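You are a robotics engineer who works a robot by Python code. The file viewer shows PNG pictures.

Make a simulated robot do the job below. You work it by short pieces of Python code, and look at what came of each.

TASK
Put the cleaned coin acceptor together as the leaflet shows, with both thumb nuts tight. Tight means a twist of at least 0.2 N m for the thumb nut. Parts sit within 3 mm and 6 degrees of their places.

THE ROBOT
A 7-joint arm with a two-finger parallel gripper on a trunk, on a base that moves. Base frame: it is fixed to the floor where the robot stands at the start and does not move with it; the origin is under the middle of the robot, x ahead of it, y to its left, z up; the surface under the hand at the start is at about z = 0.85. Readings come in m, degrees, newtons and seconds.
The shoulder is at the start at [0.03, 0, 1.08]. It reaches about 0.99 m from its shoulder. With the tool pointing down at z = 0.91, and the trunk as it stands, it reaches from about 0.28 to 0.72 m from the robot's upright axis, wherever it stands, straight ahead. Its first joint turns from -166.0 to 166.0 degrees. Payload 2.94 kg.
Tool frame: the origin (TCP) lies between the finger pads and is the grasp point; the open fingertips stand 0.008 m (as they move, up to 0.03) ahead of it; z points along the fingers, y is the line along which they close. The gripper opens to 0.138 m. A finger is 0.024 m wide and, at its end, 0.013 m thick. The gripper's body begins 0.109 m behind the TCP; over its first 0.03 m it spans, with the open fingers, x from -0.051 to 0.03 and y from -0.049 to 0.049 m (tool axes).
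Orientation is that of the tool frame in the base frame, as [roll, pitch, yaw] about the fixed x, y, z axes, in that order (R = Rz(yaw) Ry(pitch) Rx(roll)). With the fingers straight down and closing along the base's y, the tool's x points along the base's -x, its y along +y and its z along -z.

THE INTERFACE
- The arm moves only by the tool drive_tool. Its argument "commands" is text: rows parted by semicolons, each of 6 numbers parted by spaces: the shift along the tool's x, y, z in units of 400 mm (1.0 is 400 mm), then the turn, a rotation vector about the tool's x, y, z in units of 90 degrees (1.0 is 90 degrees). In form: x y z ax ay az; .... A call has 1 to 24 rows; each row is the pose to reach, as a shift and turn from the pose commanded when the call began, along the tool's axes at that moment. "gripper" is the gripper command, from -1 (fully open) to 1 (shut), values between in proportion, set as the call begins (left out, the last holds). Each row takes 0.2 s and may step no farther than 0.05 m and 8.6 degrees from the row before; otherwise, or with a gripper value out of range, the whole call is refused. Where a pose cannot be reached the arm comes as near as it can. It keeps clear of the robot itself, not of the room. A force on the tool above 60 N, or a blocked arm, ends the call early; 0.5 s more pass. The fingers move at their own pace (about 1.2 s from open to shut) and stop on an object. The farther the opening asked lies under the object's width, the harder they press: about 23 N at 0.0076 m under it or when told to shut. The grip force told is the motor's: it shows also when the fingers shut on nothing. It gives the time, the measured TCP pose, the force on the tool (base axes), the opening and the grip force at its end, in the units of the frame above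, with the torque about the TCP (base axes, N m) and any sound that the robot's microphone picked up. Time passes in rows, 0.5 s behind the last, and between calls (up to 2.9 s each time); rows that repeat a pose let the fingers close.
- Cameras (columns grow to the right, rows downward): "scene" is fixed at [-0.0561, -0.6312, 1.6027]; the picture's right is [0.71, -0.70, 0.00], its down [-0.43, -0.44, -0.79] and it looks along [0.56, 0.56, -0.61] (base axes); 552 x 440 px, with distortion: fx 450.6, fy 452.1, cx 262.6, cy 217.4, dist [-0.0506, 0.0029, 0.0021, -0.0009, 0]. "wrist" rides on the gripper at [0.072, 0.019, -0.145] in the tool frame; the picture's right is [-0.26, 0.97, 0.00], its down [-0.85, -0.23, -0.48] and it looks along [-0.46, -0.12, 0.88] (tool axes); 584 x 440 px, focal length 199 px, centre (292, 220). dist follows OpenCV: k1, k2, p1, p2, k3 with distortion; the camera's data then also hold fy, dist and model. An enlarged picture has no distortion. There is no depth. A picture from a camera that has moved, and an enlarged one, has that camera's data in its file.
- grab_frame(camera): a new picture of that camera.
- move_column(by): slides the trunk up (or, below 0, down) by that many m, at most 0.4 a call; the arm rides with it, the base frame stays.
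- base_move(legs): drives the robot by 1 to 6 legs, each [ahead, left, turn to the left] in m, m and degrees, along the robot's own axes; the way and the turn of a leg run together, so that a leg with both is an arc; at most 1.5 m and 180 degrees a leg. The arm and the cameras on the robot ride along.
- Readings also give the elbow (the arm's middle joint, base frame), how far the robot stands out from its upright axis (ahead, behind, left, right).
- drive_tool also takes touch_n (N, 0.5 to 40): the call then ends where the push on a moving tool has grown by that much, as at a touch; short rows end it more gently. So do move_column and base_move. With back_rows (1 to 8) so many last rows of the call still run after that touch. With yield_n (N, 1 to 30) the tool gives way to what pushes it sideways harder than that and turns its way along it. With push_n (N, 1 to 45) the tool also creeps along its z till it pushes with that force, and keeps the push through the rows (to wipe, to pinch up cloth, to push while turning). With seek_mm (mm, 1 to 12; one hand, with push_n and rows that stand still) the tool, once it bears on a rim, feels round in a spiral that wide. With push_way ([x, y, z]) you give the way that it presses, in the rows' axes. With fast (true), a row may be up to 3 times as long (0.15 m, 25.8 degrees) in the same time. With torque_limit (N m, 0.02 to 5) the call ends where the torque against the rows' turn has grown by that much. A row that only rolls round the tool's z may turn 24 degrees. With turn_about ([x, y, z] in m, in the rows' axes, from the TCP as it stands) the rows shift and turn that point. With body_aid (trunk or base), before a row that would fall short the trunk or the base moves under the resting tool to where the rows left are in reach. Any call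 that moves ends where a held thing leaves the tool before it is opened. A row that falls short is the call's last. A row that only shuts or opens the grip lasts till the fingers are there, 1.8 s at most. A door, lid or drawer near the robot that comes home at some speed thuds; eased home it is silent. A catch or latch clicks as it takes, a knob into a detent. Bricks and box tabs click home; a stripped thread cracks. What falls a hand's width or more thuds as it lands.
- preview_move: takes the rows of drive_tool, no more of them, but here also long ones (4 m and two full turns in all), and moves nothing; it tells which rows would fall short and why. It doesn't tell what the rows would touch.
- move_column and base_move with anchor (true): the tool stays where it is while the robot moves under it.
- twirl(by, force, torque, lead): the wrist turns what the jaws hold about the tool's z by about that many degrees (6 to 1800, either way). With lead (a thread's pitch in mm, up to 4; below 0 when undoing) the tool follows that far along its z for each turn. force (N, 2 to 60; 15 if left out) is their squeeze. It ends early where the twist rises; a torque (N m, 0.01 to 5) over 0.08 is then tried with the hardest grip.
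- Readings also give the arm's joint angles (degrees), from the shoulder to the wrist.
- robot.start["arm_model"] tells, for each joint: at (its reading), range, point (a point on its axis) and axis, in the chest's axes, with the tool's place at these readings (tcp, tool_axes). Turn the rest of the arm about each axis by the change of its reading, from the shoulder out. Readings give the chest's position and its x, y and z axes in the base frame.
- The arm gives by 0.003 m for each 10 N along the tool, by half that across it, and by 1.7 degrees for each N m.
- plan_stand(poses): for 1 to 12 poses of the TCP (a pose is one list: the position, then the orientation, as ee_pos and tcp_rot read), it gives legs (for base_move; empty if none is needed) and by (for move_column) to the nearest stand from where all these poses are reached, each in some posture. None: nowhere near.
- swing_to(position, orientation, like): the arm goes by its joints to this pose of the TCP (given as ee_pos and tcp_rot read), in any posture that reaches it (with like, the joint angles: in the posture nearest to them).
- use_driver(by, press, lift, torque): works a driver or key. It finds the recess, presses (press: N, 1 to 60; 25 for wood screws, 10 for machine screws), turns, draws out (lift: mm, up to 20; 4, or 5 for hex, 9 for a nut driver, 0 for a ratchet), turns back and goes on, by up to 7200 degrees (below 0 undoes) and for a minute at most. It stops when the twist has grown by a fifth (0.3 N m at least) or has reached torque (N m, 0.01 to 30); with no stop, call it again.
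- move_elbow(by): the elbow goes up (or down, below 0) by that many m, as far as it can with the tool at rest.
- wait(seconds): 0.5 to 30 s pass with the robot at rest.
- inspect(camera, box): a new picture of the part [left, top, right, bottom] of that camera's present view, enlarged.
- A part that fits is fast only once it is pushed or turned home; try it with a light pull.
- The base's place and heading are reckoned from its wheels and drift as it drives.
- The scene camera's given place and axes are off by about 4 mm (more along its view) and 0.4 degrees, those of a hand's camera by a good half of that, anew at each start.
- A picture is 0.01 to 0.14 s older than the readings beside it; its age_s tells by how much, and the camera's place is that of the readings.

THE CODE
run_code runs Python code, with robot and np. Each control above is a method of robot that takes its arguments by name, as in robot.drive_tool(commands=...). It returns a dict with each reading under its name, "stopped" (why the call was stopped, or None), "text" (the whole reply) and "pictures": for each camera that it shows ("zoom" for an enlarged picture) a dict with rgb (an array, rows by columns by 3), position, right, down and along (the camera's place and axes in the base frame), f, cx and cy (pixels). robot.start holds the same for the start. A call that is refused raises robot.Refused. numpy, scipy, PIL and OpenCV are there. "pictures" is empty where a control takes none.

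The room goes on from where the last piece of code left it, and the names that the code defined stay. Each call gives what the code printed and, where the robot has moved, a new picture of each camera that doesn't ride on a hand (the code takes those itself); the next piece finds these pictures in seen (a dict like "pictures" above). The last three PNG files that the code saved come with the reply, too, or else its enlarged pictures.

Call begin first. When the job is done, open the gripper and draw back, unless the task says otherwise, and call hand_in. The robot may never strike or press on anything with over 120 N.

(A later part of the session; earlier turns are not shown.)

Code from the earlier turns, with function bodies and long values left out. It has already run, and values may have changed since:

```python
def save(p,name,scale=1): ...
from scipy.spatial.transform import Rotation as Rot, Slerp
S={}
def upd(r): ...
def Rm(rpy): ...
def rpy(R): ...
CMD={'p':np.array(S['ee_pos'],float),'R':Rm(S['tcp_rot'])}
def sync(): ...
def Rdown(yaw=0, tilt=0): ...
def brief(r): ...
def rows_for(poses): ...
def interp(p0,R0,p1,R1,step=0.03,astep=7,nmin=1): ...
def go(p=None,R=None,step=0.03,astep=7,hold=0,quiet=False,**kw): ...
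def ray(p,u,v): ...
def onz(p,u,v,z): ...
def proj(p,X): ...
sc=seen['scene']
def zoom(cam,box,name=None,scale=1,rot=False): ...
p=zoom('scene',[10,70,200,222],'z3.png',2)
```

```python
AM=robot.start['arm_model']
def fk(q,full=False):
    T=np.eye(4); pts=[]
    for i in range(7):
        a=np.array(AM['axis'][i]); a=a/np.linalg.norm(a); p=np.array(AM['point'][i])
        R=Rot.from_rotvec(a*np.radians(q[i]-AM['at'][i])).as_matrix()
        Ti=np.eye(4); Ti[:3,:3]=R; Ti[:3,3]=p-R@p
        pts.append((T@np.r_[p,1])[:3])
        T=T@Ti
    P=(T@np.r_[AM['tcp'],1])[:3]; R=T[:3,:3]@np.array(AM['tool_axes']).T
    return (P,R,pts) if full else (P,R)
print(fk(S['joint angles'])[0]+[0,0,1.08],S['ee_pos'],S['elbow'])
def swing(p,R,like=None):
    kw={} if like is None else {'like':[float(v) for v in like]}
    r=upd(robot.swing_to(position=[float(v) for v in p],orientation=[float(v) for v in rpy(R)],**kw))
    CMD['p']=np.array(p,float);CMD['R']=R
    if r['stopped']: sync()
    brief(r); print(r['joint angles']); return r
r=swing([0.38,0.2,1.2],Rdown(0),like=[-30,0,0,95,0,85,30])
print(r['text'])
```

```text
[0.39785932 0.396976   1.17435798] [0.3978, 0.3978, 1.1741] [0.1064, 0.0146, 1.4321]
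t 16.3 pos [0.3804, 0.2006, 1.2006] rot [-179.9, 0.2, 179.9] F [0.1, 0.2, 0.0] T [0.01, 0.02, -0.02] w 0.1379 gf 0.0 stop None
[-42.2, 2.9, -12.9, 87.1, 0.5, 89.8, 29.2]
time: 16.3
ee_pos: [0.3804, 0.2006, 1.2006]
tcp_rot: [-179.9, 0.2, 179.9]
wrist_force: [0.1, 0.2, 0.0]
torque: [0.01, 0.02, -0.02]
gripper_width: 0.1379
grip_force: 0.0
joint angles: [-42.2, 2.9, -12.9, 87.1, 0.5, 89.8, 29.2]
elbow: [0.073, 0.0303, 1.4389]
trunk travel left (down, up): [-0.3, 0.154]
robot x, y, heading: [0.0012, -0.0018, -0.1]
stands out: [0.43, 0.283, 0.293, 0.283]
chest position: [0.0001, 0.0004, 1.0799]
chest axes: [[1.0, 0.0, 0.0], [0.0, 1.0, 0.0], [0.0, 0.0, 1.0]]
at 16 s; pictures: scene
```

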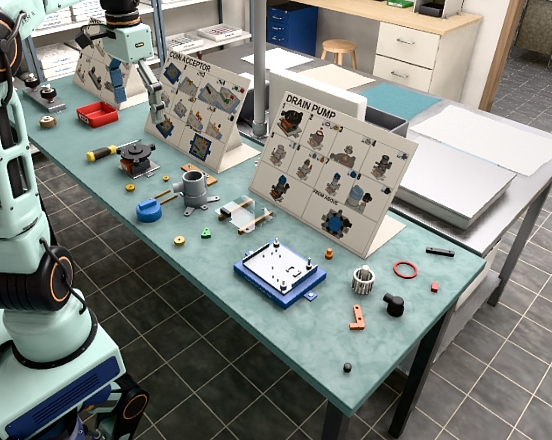

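```python
go([0.45,-0.115,1.1],Rdown(0))
r=go([0.51,-0.125,0.97],Rdown(0),hold=2)
r=robot.grab_frame(camera='wrist'); w=r['pictures']['wrist']; save(w,'w.png',2)
def zoomat(cam,X,half=None,name=None,scale=2,rot=False,mag=6):
    if cam=='wrist':
        base=wrist_model()
        W,H=584,440
    else:
        base=sc; W,H=552,440
    u,v=proj(base,X)
    hw,hh=W/mag/2,H/mag/2
    u=min(max(u,hw),W-hw); v=min(max(v,hh),H-hh)
    p=zoom(cam,[u-hw,v-hh,u+hw,v+hh],name,scale,rot)
    p['ee']=np.array(S['ee_pos']); p['rot']=np.array(S['tcp_rot']); p['cam']=cam
    return p
def wrist_model():
    return robot.grab_frame(camera='wrist')['pictures']['wrist']
p=zoomat('wrist',[0.50,-0.10,0.88],name='z1.png',mag=3.2); print({k:v for k,v in p.items() if k!='rgb'})
p=zoomat('scene',[0.50,-0.10,0.88],name='z2.png',mag=5)
```

```text
t 19.1 pos [0.4511, -0.114, 1.0984] rot [179.7, 0.1, -179.9] F [0.2, 0.7, 0.4] T [-0.02, 0.0, 0.04] w 0.1379 gf 0.0 stop None
t 20.6 pos [0.5092, -0.1259, 0.9709] rot [179.9, -0.1, -180.0] F [0.1, -0.7, 0.9] T [-0.01, -0.01, 0.0] w 0.1379 gf 0.0 stop None
{'position': array([ 0.4374, -0.1064,  1.1164]), 'right': array([2.615e-01, 9.652e-01, 1.000e-04]), 'down': array([ 0.85  , -0.2303,  0.4737]), 'along': array([ 0.4573, -0.1238, -0.8806]), 'f': 635.7, 'cx': 231.4, 'cy': 382.4, 'age_s': 0.097, 'ee': array([ 0.5092, -0.1259,  0.9709]), 'rot': array([ 1.799e+02, -1.000e-01, -1.800e+02]), 'cam': 'wrist'}
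at 21 s; pictures: scene, w.png, z1.png, z2.png
```

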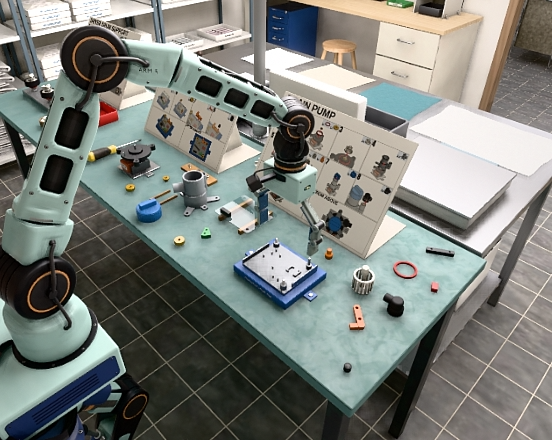

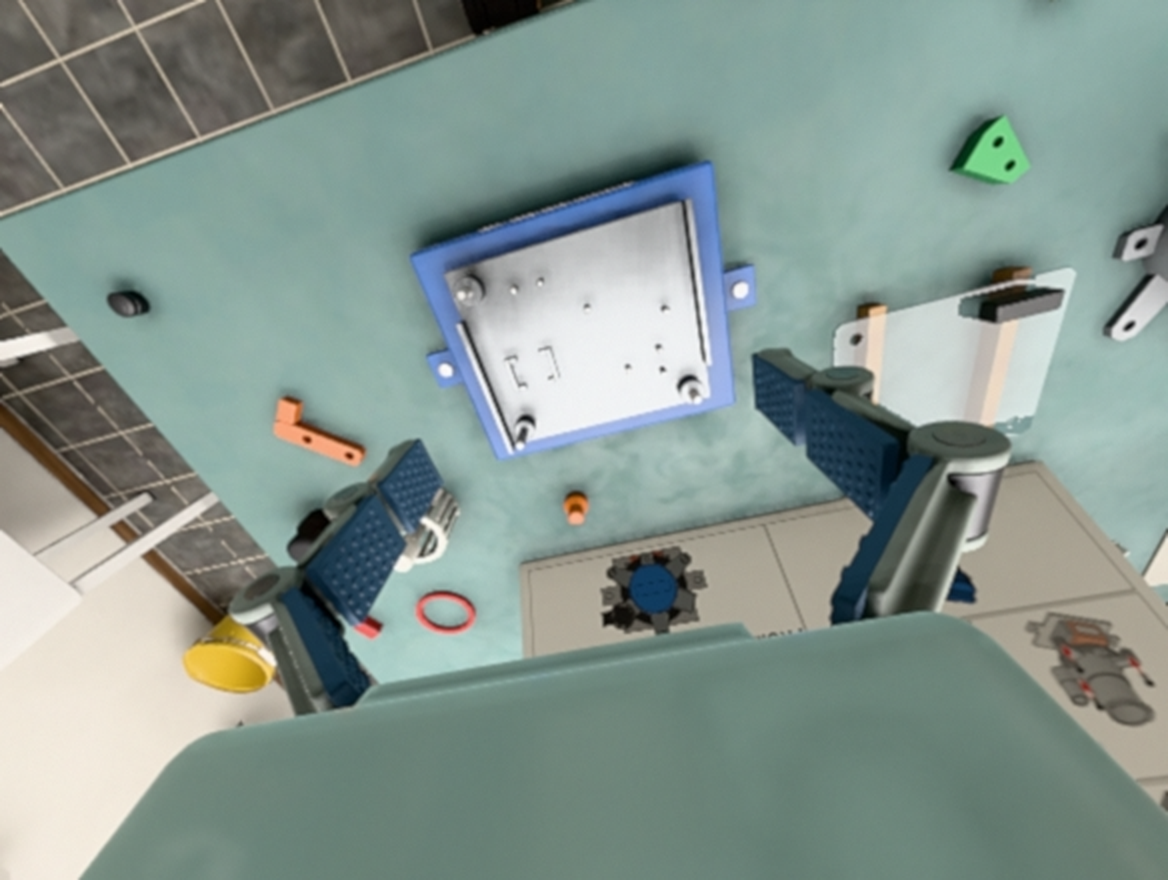

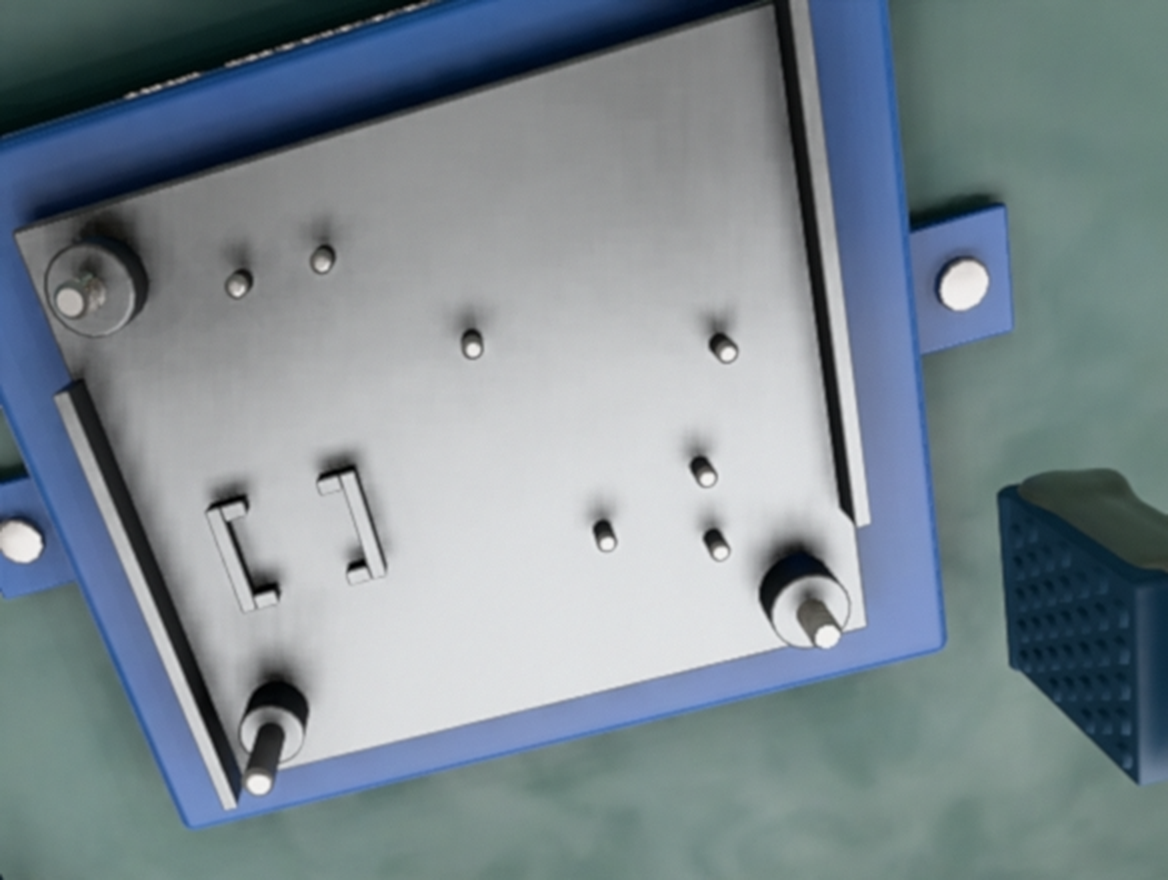

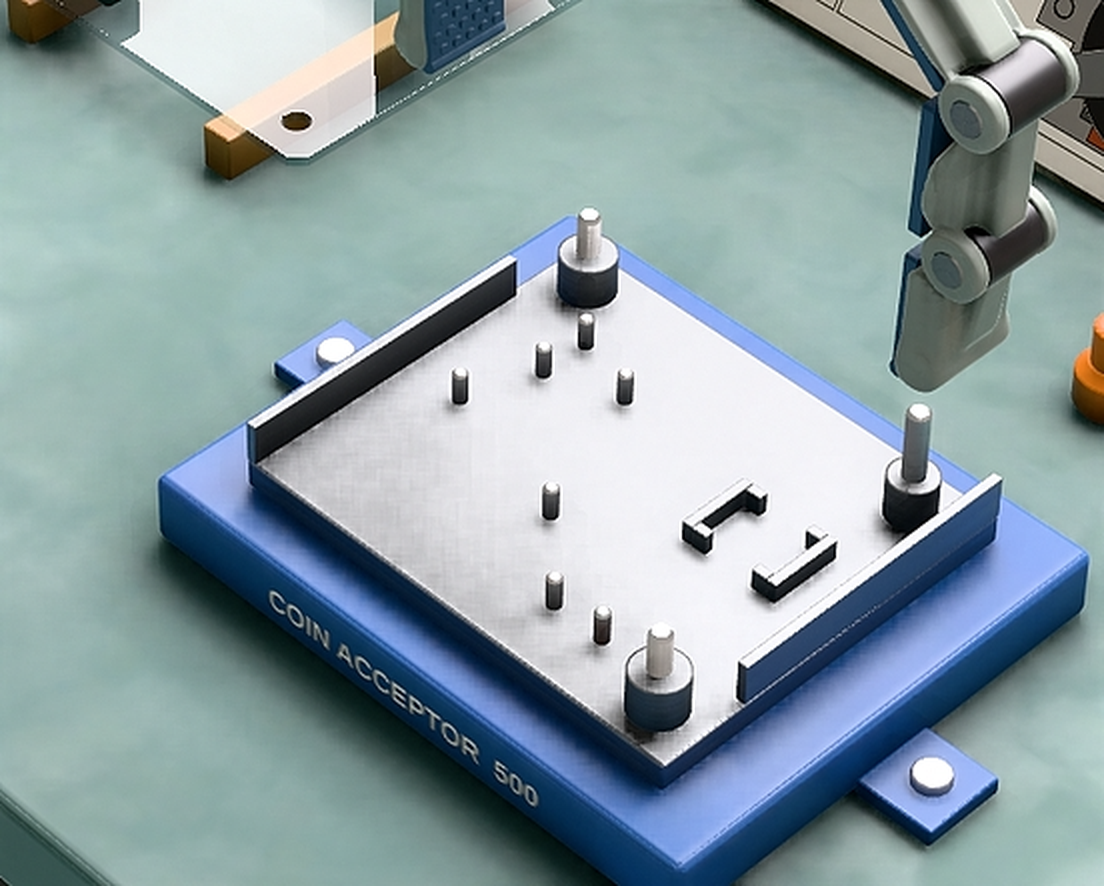

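```python
import time, pickle
views=[]
def take(X=[0.50,-0.108,0.88],mag=2.8):
    p=zoomat('wrist',X,mag=mag); views.append(p); return p
t0=time.time()
take(); print(time.time()-t0)
for pos,yaw in [([0.51,-0.11,0.95],40),([0.50,-0.10,0.96],90),([0.49,-0.11,0.95],135)]:
    r=go(pos,Rdown(yaw),hold=3); print(r['joint angles']); take()
print(time.time()-t0)
for i in range(1,4): save(views[i],'z%d.png'%i,2)
```

```text
2.238579034805298
t 22.5 pos [0.5098, -0.1108, 0.951] rot [179.9, -0.1, -140.1] F [0.1, -0.1, -0.5] T [-0.02, 0.0, 0.01] w 0.1379 gf 0.2 stop None
[-3.6, 26.7, -21.4, 98.8, 11.2, 56.7, -61.8]
t 24.8 pos [0.5006, -0.1006, 0.9598] rot [-180.0, -0.1, -90.1] F [0.6, 0.3, -0.2] T [0.0, 0.0, 0.01] w 0.1379 gf 0.1 stop None
[2.4, 23.1, -12.0, 101.0, 5.4, 56.3, -106.3]
t 26.9 pos [0.4895, -0.1101, 0.9501] rot [-180.0, -0.1, -45.3] F [-1.0, 0.6, -0.1] T [0.02, 0.04, -0.01] w 0.1379 gf 0.1 stop None
[11.3, 22.3, -2.6, 103.6, 1.1, 53.9, -149.2]
14.777419328689575
at 27 s; pictures: scene, z1.png, z2.png, z3.png
```

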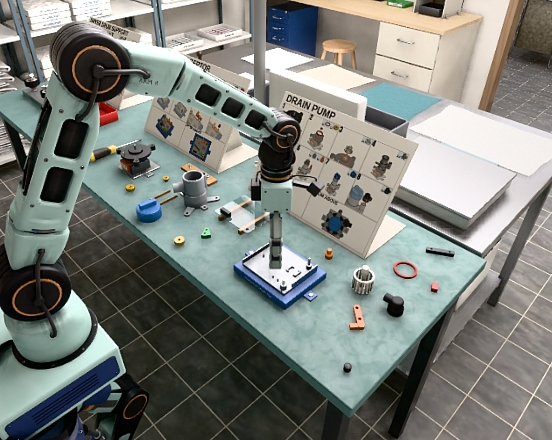

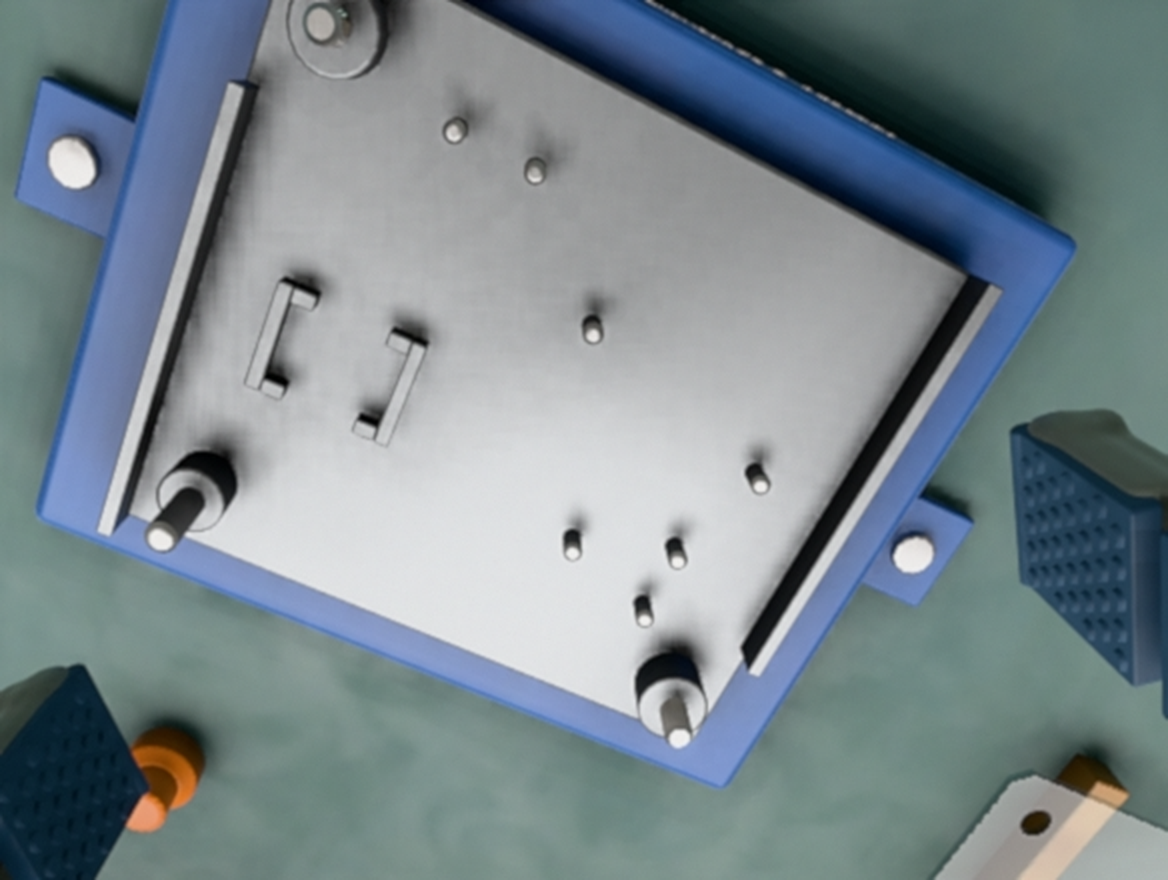

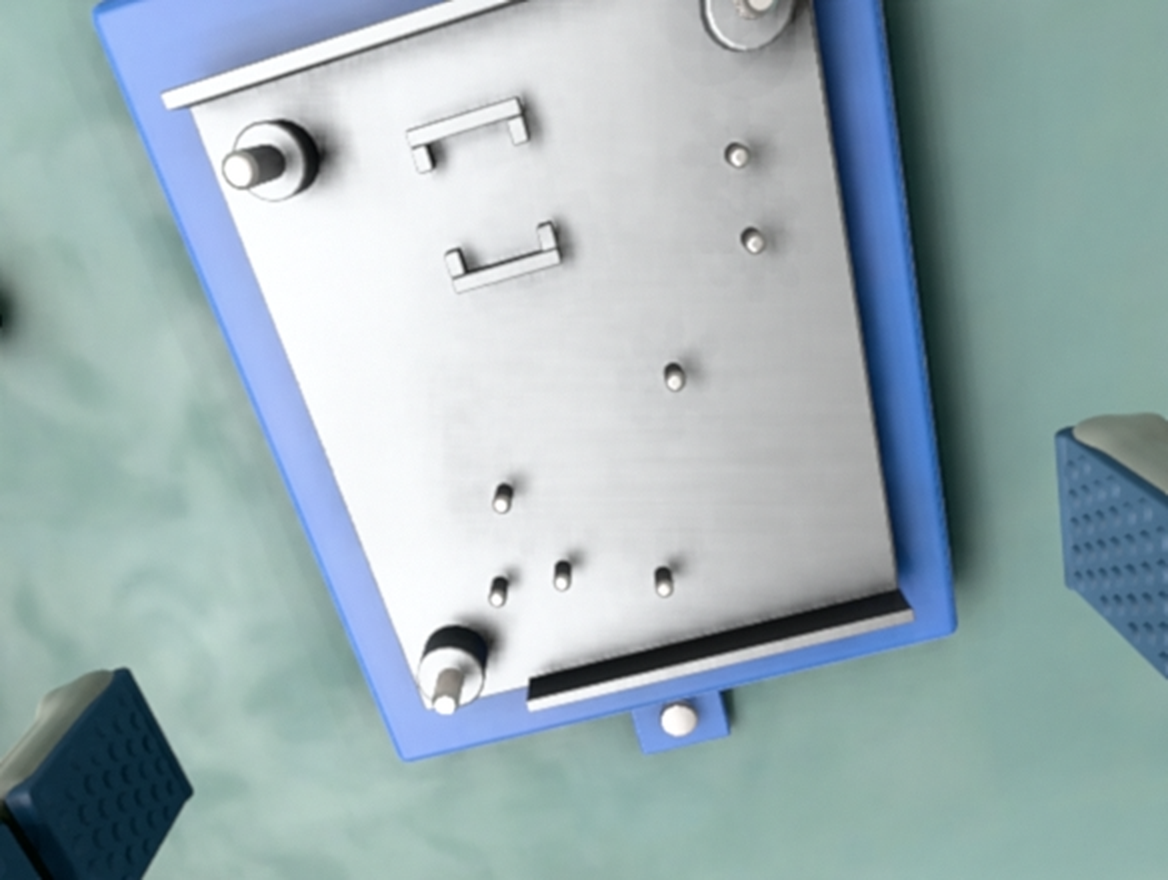

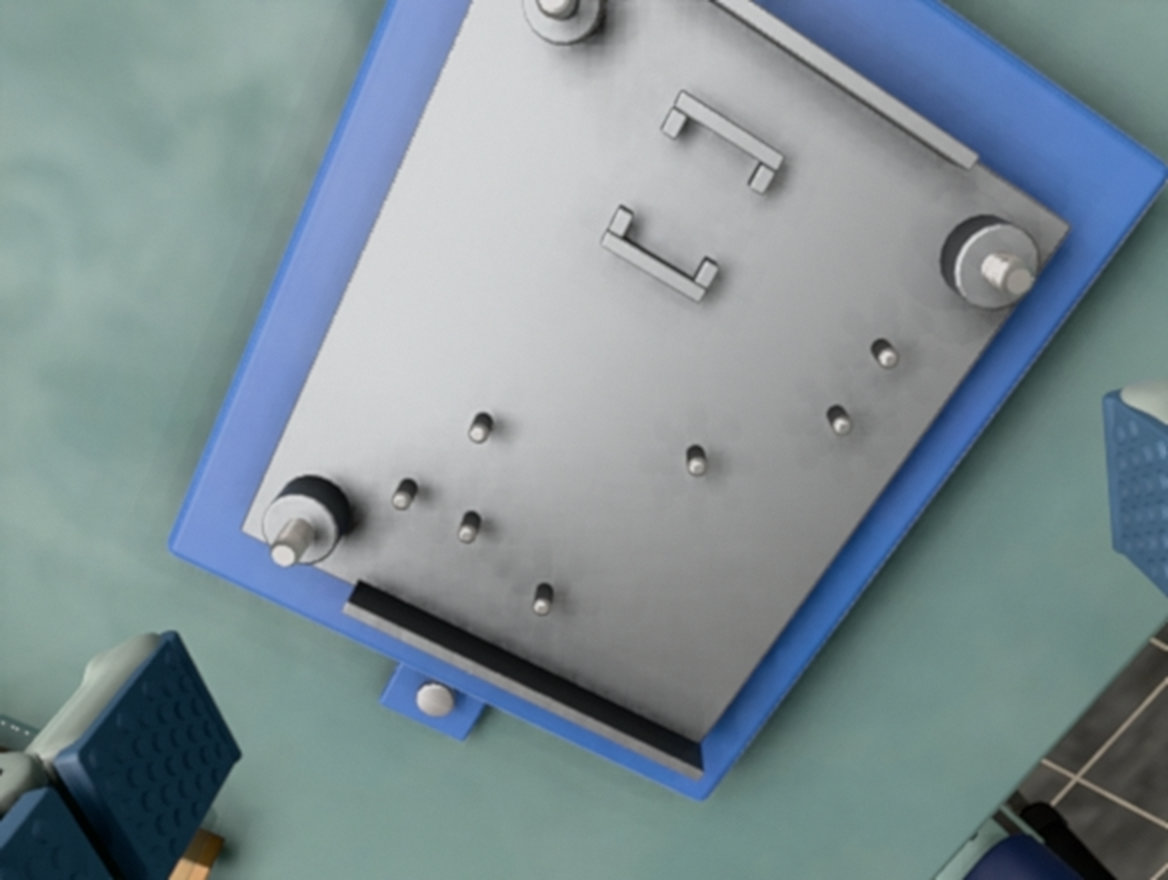

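```python
go([0.50,-0.11,0.97],Rdown(45),astep=8,quiet=True)
for pos,yaw in [([0.50,-0.115,0.96],-45),([0.505,-0.115,0.96],-100),([0.49,-0.115,0.96],-160)]:
    r=go(pos,Rdown(yaw),hold=3,astep=8); print(r['joint angles']); take(mag=2.6)
for i in range(4,7): save(views[i],'z%d.png'%i,2)
```

```text
t 32.9 pos [0.5006, -0.1164, 0.9593] rot [-179.9, 0.0, 135.1] F [0.3, -0.4, 0.7] T [0.02, 0.0, -0.01] w 0.1379 gf 0.1 stop None
[-16.1, 28.0, -38.9, 100.2, 20.1, 58.8, 14.9]
t 35.0 pos [0.5066, -0.1142, 0.9602] rot [179.9, 0.0, 80.0] F [0.6, -0.5, -0.3] T [0.07, -0.03, 0.02] w 0.1379 gf 0.0 stop None
[-24.5, 33.0, -51.5, 99.1, 28.8, 62.1, 63.5]
t 37.3 pos [0.4906, -0.1144, 0.9596] rot [179.9, -0.2, 20.0] F [0.3, 1.0, -0.4] T [-0.01, -0.01, 0.03] w 0.1379 gf 0.2 stop None
[-34.0, 38.2, -66.3, 102.8, 38.7, 65.2, 114.8]
at 37 s; pictures: scene, z4.png, z5.png, z6.png
```

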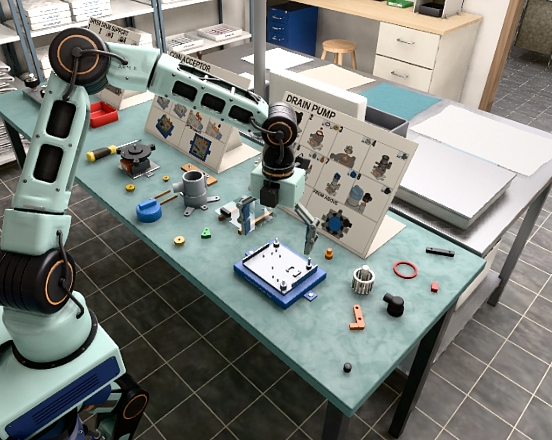

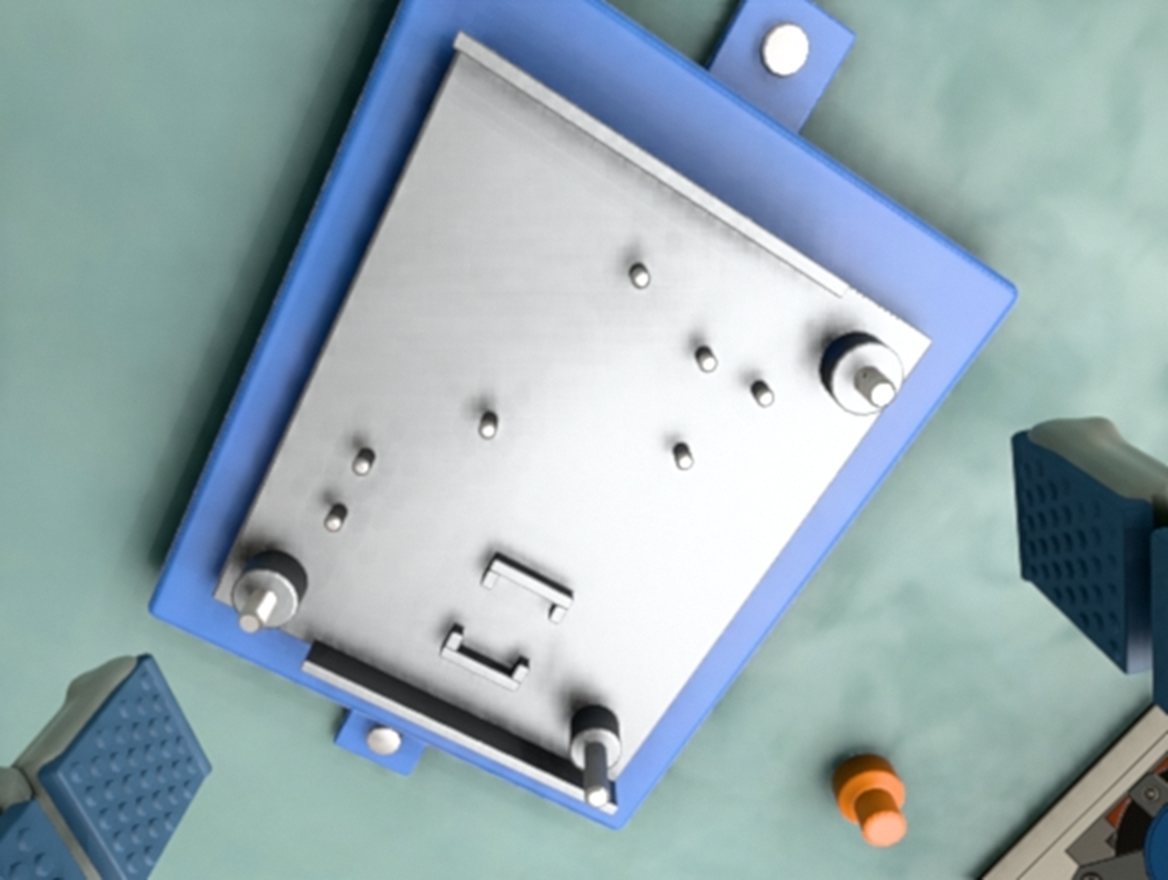

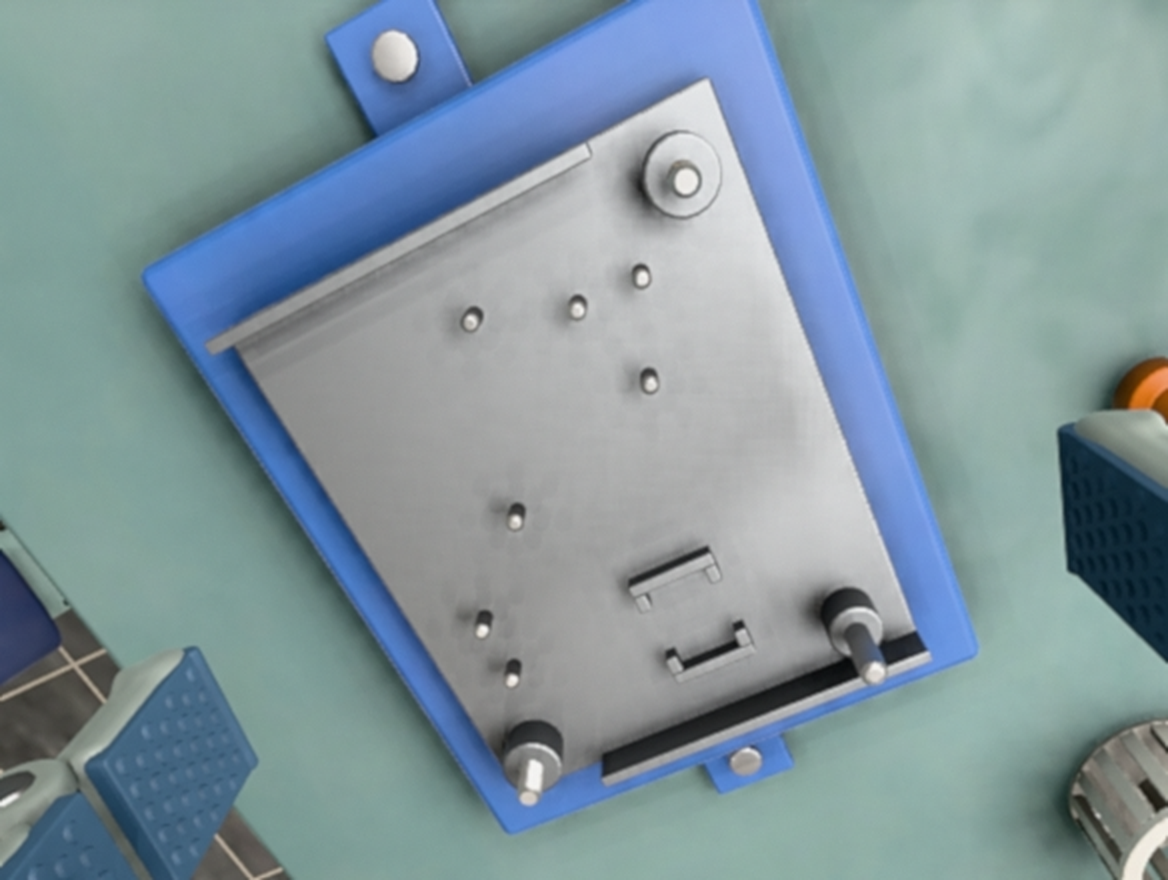

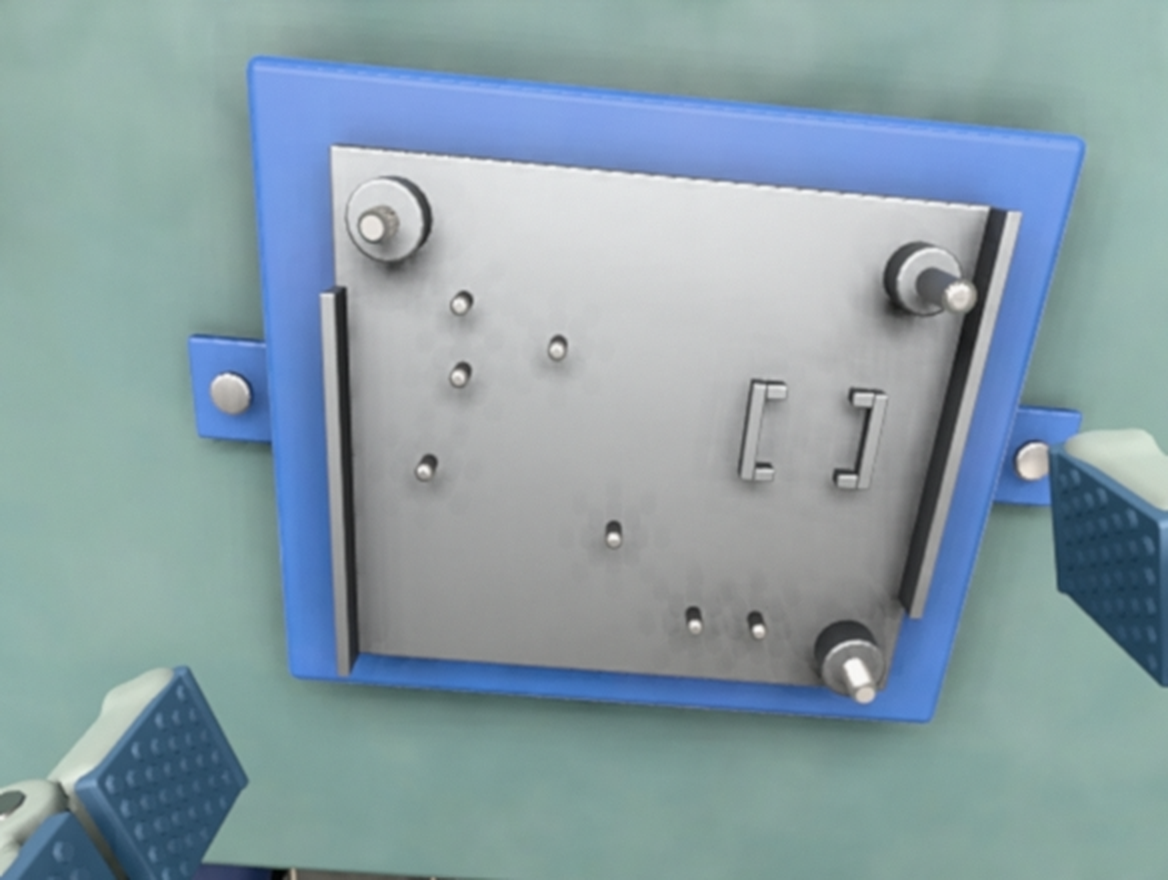

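```python
from scipy.optimize import least_squares
obs={1:dict(sB=(320,21),g2=(456,132),g1=(536,173),r2=(593,335),r1=(761,485),piv=(573,551),st2=(678,560),st1=(645,618),sA=(679,738),post=(160,538),bR=(72,162),bL=(913,554)),
2:dict(post=(238,170),g2=(738,156),g1=(756,243),r2=(676,382),piv=(501,505),st2=(562,582),st1=(497,599),r1=(665,589),sA=(445,703),bL=(679,720)),
3:dict(sB=(1018,280),g2=(889,359),g1=(842,425),r2=(698,466),piv=(479,434),st1=(401,501),st2=(467,534),r1=(542,606),sA=(284,555),bL=(435,700)),
4:dict(r1=(641,280),st2=(709,364),st1=(766,398),piv=(685,462),r2=(489,430),g1=(362,467),g2=(334,523),sA=(881,394),sB=(250,622),post=(597,797),bL=(785,49),bR=(383,741)),
5:dict(r1=(470,322),st2=(577,310),st1=(641,278),piv=(651,385),r2=(515,522),g1=(482,631),g2=(512,680),sA=(685,181),sB=(529,797),post=(875,673),bL=(395,56),bR=(745,762)),
6:dict(sA=(372,227),st1=(460,305),st2=(458,378),piv=(557,351),r1=(424,471),r2=(614,541),g1=(695,627),g2=(759,632),sB=(864,693),post=(959,296),bL=(230,394))}
names=['sA','sB','post','piv','st1','st2','r1','r2','g1','g2','bL','bR']
def camR(p): return np.array([p['right'],p['down'],p['along']]).T
for v in views:
    R=Rm(v['rot']); print((R.T@(v['position']-v['ee'])).round(4), (R.T@camR(v)).round(4).ravel(), v['f'],v['cx'],v['cy'])
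def corr(p,he,dv=None):
    q=dict(p); Rc=camR(p); u,_,vt=np.linalg.svd(Rc); Rc=u@vt
    pos=np.array(p['position'])+Rc@he[:3]; Rc=Rc@Rot.from_rotvec(he[3:6]).as_matrix()
    if dv is not None:
        Rd=Rot.from_rotvec(dv[3:]).as_matrix(); pos=p['ee']+Rd@(pos-p['ee'])+dv[:3]; Rc=Rd@Rc
    q['position']=pos; q['right'],q['down'],q['along']=Rc.T
    if len(he)>6: q['f']=p['f']*(1+he[6])
    return q
def tri(rays):
    A=np.zeros((3,3));b=np.zeros(3)
    for o,d in rays:
        M=np.eye(3)-np.outer(d,d);A+=M;b+=M@o
    X=np.linalg.solve(A,b)
    return X,[float(np.linalg.norm(np.cross(X-o,d))) for o,d in rays]
X0=np.array([tri([ray(views[i],o[n][0]/2,o[n][1]/2) for i,o in obs.items() if n in o])[0] for n in names])
ids=list(obs)
def res(x,sp=0.0003,sr=0.001):
    he=x[:7];X=x[7:7+36].reshape(-1,3);dv=x[43:].reshape(-1,6);out=[]
    for k,i in enumerate(ids):
        q=corr(views[i],he,dv[k])
        for n,uv in obs[i].items(): out+=list((proj(q,X[names.index(n)])-np.array(uv)/2)/0.5)
        out+=list(dv[k][:3]/sp)+list(dv[k][3:]/sr)
    out+=list(he[:3]/0.003)+list(he[3:6]/0.005)+[he[6]/0.003]
    return np.array(out)
sol=least_squares(res,np.r_[np.zeros(7),X0.ravel(),np.zeros(6*len(ids))],x_scale=1e-3)
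x=sol.x; print('rms',np.sqrt(np.mean(sol.fun**2)))
cov=np.linalg.inv(sol.jac.T@sol.jac); sd=np.sqrt(np.diag(cov))
print('he',(x[:7]*1000).round(2),(sd[:7]*1000).round(2))
for i,n in enumerate(names): print(n,(x[7+3*i:10+3*i]*1000).round(2),(sd[7+3*i:10+3*i]*1000).round(2),(X0[i]*1000).round(1))
print((x[43:].reshape(-1,6)*1000).round(2))
```

```text
[ 0.0721  0.0198 -0.1453] [-0.2615 -0.8492 -0.4588  0.9652 -0.2295 -0.1253  0.0011 -0.4756  0.8796] 556.2 257.3 357.0
[ 0.0709  0.0177 -0.1453] [-0.2622 -0.8487 -0.4594  0.965  -0.2299 -0.1259  0.0012 -0.4763  0.8792] 556.0 271.1 334.2
[ 0.0723  0.0194 -0.1466] [-0.2631 -0.8487 -0.4589  0.9648 -0.2306 -0.1266  0.0016 -0.476   0.8795] 556.4 293.5 336.1
[ 0.072   0.0192 -0.146 ] [-0.2592 -0.8509 -0.4569  0.9658 -0.2289 -0.1216 -0.0011 -0.4727  0.8812] 556.0 317.5 317.7
[ 0.0712  0.0213 -0.1454] [-0.2618 -0.8487 -0.4596  0.9651 -0.2308 -0.1236 -0.0012 -0.476   0.8794] 516.5 288.4 328.9
[ 0.0689  0.0192 -0.1461] [-0.2613 -0.849  -0.4592  0.9652 -0.2288 -0.1262  0.0021 -0.4763  0.8793] 516.3 311.5 325.4
[ 0.0705  0.0198 -0.1461] [-0.2618 -0.8496 -0.4579  0.9651 -0.2309 -0.1231 -0.001  -0.4741  0.8804] 516.3 306.7 335.1
rms 0.6612326938508561
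he [-1.18  1.51  1.14 -0.76  3.18  3.8  -1.39] [0.46 1.79 2.71 2.1  2.64 4.35 2.67]
sA [540.89 -68.01 907.71] [0.78 0.84 4.59] [541.9 -66.6 902.1]
sB [ 453.82 -173.9   907.19] [0.92 1.16 4.65] [ 452.8 -175.7  901.7]
post [ 538.74 -172.26  914.77] [0.77 1.11 4.52] [ 540.2 -173.9  909.1]
piv [ 519.25 -101.31  892.72] [0.38 0.27 4.8 ] [ 519.8 -100.9  886.6]
st1 [526.44 -81.59 892.45] [0.52 0.59 4.8 ] [527.1 -80.6 886.4]
st2 [512.29 -81.58 892.57] [0.3  0.58 4.8 ] [512.5 -80.6 886.5]
r1 [491.97 -74.51 892.53] [0.28 0.7  4.8 ] [491.6 -73.4 886.5]
r2 [ 479.85 -115.98  892.71] [0.4  0.19 4.82] [ 479.2 -116.1  886.6]
g1 [ 460.14 -136.38  892.45] [0.75 0.5  4.83] [ 459.  -137.2  886.3]
g2 [ 460.07 -151.07  892.47] [0.77 0.74 4.84] [ 459.  -152.3  886.3]
bL [497.98 -25.43 864.21] [0.46 1.57 5.21] [497.7 -23.  857.5]
bR [ 496.97 -216.17  864.63] [0.55 1.96 5.33] [ 497.2 -218.9  857.9]
[[-0.49  0.44 -0.2   0.42  0.42  0.99]
 [-0.02  0.27 -0.14 -0.02 -0.01  0.25]
 [ 0.32  0.09  0.05  0.23 -0.06  0.34]
 [-0.46 -1.    0.43 -0.85  0.22 -0.32]
 [ 0.61  0.27 -0.37  0.28 -0.56 -1.06]
 [ 0.03 -0.07  0.22 -0.07 -0.1  -0.26]]
at 37 s; pictures: none, as the robot has not moved
```

```python
for sp,sr in [(1e-6,1e-6),(1e-4,3e-4),(1e-3,2e-3)]:
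    sol=least_squares(lambda x:res(x,sp,sr),np.r_[np.zeros(7),X0.ravel(),np.zeros(6*len(ids))],x_scale=1e-3)
    x=sol.x; print(sp,'rms',np.sqrt(np.mean(sol.fun**2)),'he',(x[:7]*1000).round(2), (x[7:10]*1000).round(1))
print((x[43:].reshape(-1,6)*1000).round(2))
cmds=[([0.51,-0.125,0.97],0),([0.51,-0.11,0.95],40),([0.50,-0.10,0.96],90),([0.49,-0.11,0.95],135),([0.50,-0.115,0.96],-45),([0.505,-0.115,0.96],-100),([0.49,-0.115,0.96],-160)]
for v,(c,yw) in zip(views,cmds):
    R=Rdown(yw); print('cam in cmd frame',(R.T@(v['position']-c)*1000).round(1),'ee-cmd',((v['ee']-c)*1000).round(1),(R.T@camR(v)).round(4).ravel())
for i in range(3):
    r=upd(robot.wait(seconds=0.5)); brief(r); w=wrist_model(); print(w['position'],w['along'],r['joint angles'])
for i in range(3):
    r=go(hold=1); w=wrist_model(); print(w['position'],w['along'],r['joint angles'])
```

```text
1e-06 rms 2.1581329490030994 he [  1.3   -0.32   0.06  -9.52 -10.64  17.42  -3.71] [542.  -68.3 907. ]
0.0001 rms 1.2199099323522318 he [-0.4   0.85  1.89 -2.68 -1.51  9.39 -2.47] [541.2 -68.3 907.2]
0.001 rms 0.48751077599634635 he [-1.33  0.84  0.47 -0.81  4.23  2.73 -0.78] [541.3 -67.4 905.4]
[[-0.4   0.38 -0.41  0.71  0.3   1.93]
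 [ 0.    0.4  -0.29 -0.49 -0.12  0.45]
 [ 0.33  0.04 -0.    0.22  0.53  0.51]
 [-0.61 -1.05  0.68 -0.55 -0.28 -0.22]
 [ 0.71  0.3  -0.4   0.18 -0.06 -1.99]
 [-0.03 -0.08  0.41 -0.05 -0.41 -0.69]]
cam in cmd frame [  72.6   18.6 -146.4] ee-cmd [-0.8 -0.9  0.9] [-2.615e-01 -8.500e-01 -4.573e-01  9.652e-01 -2.303e-01 -1.238e-01
 -1.000e-04 -4.737e-01  8.806e-01]
cam in cmd frame [  71.3   17.1 -146.5] ee-cmd [-0.2 -0.8  1. ] [-0.2638 -0.8491 -0.4576  0.9646 -0.2322 -0.1251  0.     -0.4744  0.8802]
cam in cmd frame [  72.6   18.9 -146.5] ee-cmd [ 0.6 -0.6 -0.2] [-0.2648 -0.8491 -0.4571  0.9643 -0.2321 -0.1274  0.0021 -0.4745  0.8803]
cam in cmd frame [  71.3   20.  -146.2] ee-cmd [-0.5 -0.1  0.1] [-2.642e-01 -8.505e-01 -4.547e-01  9.644e-01 -2.333e-01 -1.240e-01
 -6.000e-04 -4.712e-01  8.820e-01]
cam in cmd frame [  69.8   20.9 -144.7] ee-cmd [ 0.6 -1.4 -0.7] [-2.601e-01 -8.491e-01 -4.598e-01  9.656e-01 -2.285e-01 -1.244e-01
  5.000e-04 -4.764e-01  8.792e-01]
cam in cmd frame [  70.    20.4 -146.3] ee-cmd [1.6 0.8 0.2] [-2.613e-01 -8.490e-01 -4.592e-01  9.652e-01 -2.297e-01 -1.247e-01
  4.000e-04 -4.759e-01  8.795e-01]
cam in cmd frame [  70.7   19.1 -146. ] ee-cmd [ 0.6  0.6 -0.4] [-0.2618 -0.8513 -0.4548  0.9651 -0.2317 -0.1216 -0.0018 -0.4707  0.8822]
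t 37.8 pos [0.4907, -0.1144, 0.9596] rot [179.9, -0.2, 20.0] F [-0.2, -0.4, -0.1] T [0.0, 0.03, 0.0] w 0.1379 gf 0.1 stop None
[ 0.5631 -0.1087  1.106 ] [-0.4689 -0.0421 -0.8822] [-33.9, 38.2, -66.2, 102.8, 38.7, 65.2, 114.7]
t 38.3 pos [0.4907, -0.1144, 0.9596] rot [179.9, -0.2, 20.0] F [-0.3, -0.3, 0.1] T [0.02, 0.0, 0.0] w 0.1379 gf 0.0 stop None
[ 0.5631 -0.1087  1.106 ] [-0.4689 -0.0421 -0.8822] [-33.9, 38.2, -66.3, 102.8, 38.7, 65.2, 114.7]
t 38.8 pos [0.4907, -0.1144, 0.9596] rot [179.9, -0.2, 20.0] F [-1.0, 0.6, 0.2] T [0.02, 0.03, -0.02] w 0.1379 gf 0.1 stop None
[ 0.5631 -0.1087  1.106 ] [-0.4689 -0.0421 -0.8822] [-33.9, 38.2, -66.3, 102.8, 38.7, 65.2, 114.7]
t 39.3 pos [0.4907, -0.1144, 0.9596] rot [179.9, -0.2, 20.0] F [-0.4, 1.0, -0.4] T [-0.04, 0.0, 0.03] w 0.1379 gf 0.0 stop None
[ 0.5631 -0.1087  1.106 ] [-0.4689 -0.0421 -0.8822] [-33.9, 38.2, -66.3, 102.8, 38.7, 65.2, 114.7]
t 39.8 pos [0.4907, -0.1144, 0.9596] rot [179.9, -0.2, 20.0] F [0.3, 0.4, 0.0] T [-0.02, 0.01, -0.02] w 0.1379 gf 0.0 stop None
[ 0.5631 -0.1087  1.106 ] [-0.4689 -0.0421 -0.8822] [-33.9, 38.2, -66.2, 102.8, 38.7, 65.2, 114.7]
t 40.3 pos [0.4907, -0.1145, 0.9596] rot [179.9, -0.2, 20.0] F [0.1, 0.0, -0.1] T [-0.03, 0.0, 0.0] w 0.1379 gf 0.0 stop None
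[ 0.5631 -0.1087  1.106 ] [-0.4689 -0.0421 -0.8822] [-33.9, 38.2, -66.3, 102.8, 38.7, 65.2, 114.7]
at 40 s; pictures: scene
```

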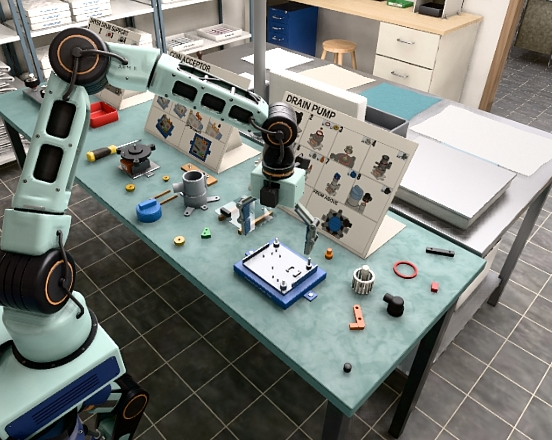

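```python
Rtc0=np.mean([Rm(v['rot']).T@camR(v) for v in views],0); u_,_,vt_=np.linalg.svd(Rtc0); Rtc0=u_@vt_
ptc0=np.array([0.072,0.019,-0.1455])
def camfrom(v,P,R):
    q=dict(v); q['position']=P+R@ptc0; q['right'],q['down'],q['along']=(R@Rtc0).T; q['ee']=np.array(P); return q
views_raw=list(views)
for lab,vs in [('cam',views_raw),('ee',[camfrom(v,v['ee'],Rm(v['rot'])) for v in views_raw]),('cmd',[camfrom(v,np.array(c),Rdown(y)) for v,(c,y) in zip(views_raw,cmds)])]:
    views=vs
    for sp,sr in [(1e-6,1e-6),(5e-4,1e-3)]:
        sol=least_squares(lambda x:res(x,sp,sr),np.r_[np.zeros(7),X0.ravel(),np.zeros(6*len(ids))],x_scale=1e-3)
        x=sol.x; print(lab,sp,'rms',np.sqrt(np.mean(sol.fun**2)),'he',(x[:7]*1000).round(2), (x[7:10]*1000).round(1))
    print((x[43:].reshape(-1,6)*1000).round(2))
views=views_raw
```

```text
cam 1e-06 rms 2.1581329490030994 he [  1.3   -0.32   0.06  -9.52 -10.64  17.42  -3.71] [542.  -68.3 907. ]
cam 0.0005 rms 0.5641874564345747 he [-1.3   1.39  0.82 -0.7   3.9   3.08 -1.18] [541.  -67.8 907.1]
[[-0.48  0.45 -0.27  0.23  0.22  1.04]
 [-0.02  0.32 -0.22 -0.1  -0.03  0.22]
 [ 0.33  0.07  0.05  0.16  0.07  0.32]
 [-0.52 -1.05  0.55 -0.38  0.01 -0.23]
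 [ 0.65  0.29 -0.43  0.14 -0.23 -1.08]
 [ 0.03 -0.08  0.32 -0.04 -0.09 -0.3 ]]
ee 1e-06 rms 2.3902319806235415 he [-2.56  5.96 -9.72 -1.27 14.32 -4.6  -3.77] [541.4 -65.  912.4]
ee 0.0005 rms 0.6032469749679945 he [-0.66  2.06  0.96 -0.89  4.45  2.23 -0.84] [540.6 -66.7 906.1]
[[ 0.38 -0.08 -0.71 -0.02  0.02  0.94]
 [-0.05 -0.09  0.3  -0.05 -0.01 -0.31]
 [ 0.55 -0.44 -0.21 -0.02 -0.01  0.89]
 [ 0.36  1.28  0.2   0.3  -0.29 -0.22]
 [-0.77 -0.71 -0.03 -0.1   0.32 -0.77]
 [-0.47  0.05  0.45 -0.09 -0.02 -0.52]]
cmd 1e-06 rms 1.5195722653354253 he [ -2.46   2.94   1.59   4.28  16.85 -20.27   6.38] [538.3 -66.2 907.3]
cmd 0.0005 rms 0.5437348906581845 he [-0.84  1.6   0.88  0.28  5.06  1.95 -0.51] [540.3 -66.2 904.8]
[[-0.15 -0.41  0.16  0.27  0.18  0.42]
 [ 0.09 -0.22  0.19 -0.06 -0.1  -0.55]
 [-0.46 -0.16 -0.04 -0.22  0.31 -0.36]
 [ 0.55 -0.04 -0.33 -0.36 -0.17  1.01]
 [ 0.37  0.03 -0.01  0.07  0.02 -0.44]
 [-0.41  0.8   0.04  0.3  -0.24 -0.05]]
at 40 s; pictures: none, as the robot has not moved
```

```python
go([0.48,-0.115,1.0],Rdown(0),astep=8,quiet=True)
for pos,yaw,tilt,mag in [([0.40,-0.27,0.95],50,-20,4),([0.46,-0.115,1.14],0,0,5),([0.42,0.02,0.97],-50,-20,4)]:
    r=go(pos,Rdown(yaw,tilt),hold=3,astep=8); print(r['joint angles']); take(mag=mag); cmds.append((pos,yaw,tilt))
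for i in range(7,10): save(views[i],'z%d.png'%i,2)
```

```text
t 47.1 pos [0.4012, -0.2714, 0.9493] rot [-179.8, 20.0, -129.9] F [0.1, -0.5, 1.1] T [0.01, 0.0, 0.01] w 0.1379 gf 0.2 stop None
[28.0, 24.2, -24.3, 106.8, 34.6, 60.0, -120.8]
t 49.6 pos [0.4627, -0.1144, 1.1427] rot [-179.9, 0.2, 180.0] F [0.6, 0.1, -0.2] T [-0.01, -0.03, 0.02] w 0.1379 gf 0.1 stop None
[-6.8, 10.6, -25.3, 88.2, 4.4, 82.0, -18.8]
t 51.9 pos [0.4201, 0.0204, 0.9699] rot [179.9, 20.2, 130.3] F [-0.2, -0.2, 0.3] T [0.02, 0.02, -0.01] w 0.1379 gf 0.1 stop None
[-27.9, 4.5, -12.7, 128.2, -26.5, 41.7, 84.2]
at 52 s; pictures: scene, z7.png, z8.png, z9.png
```

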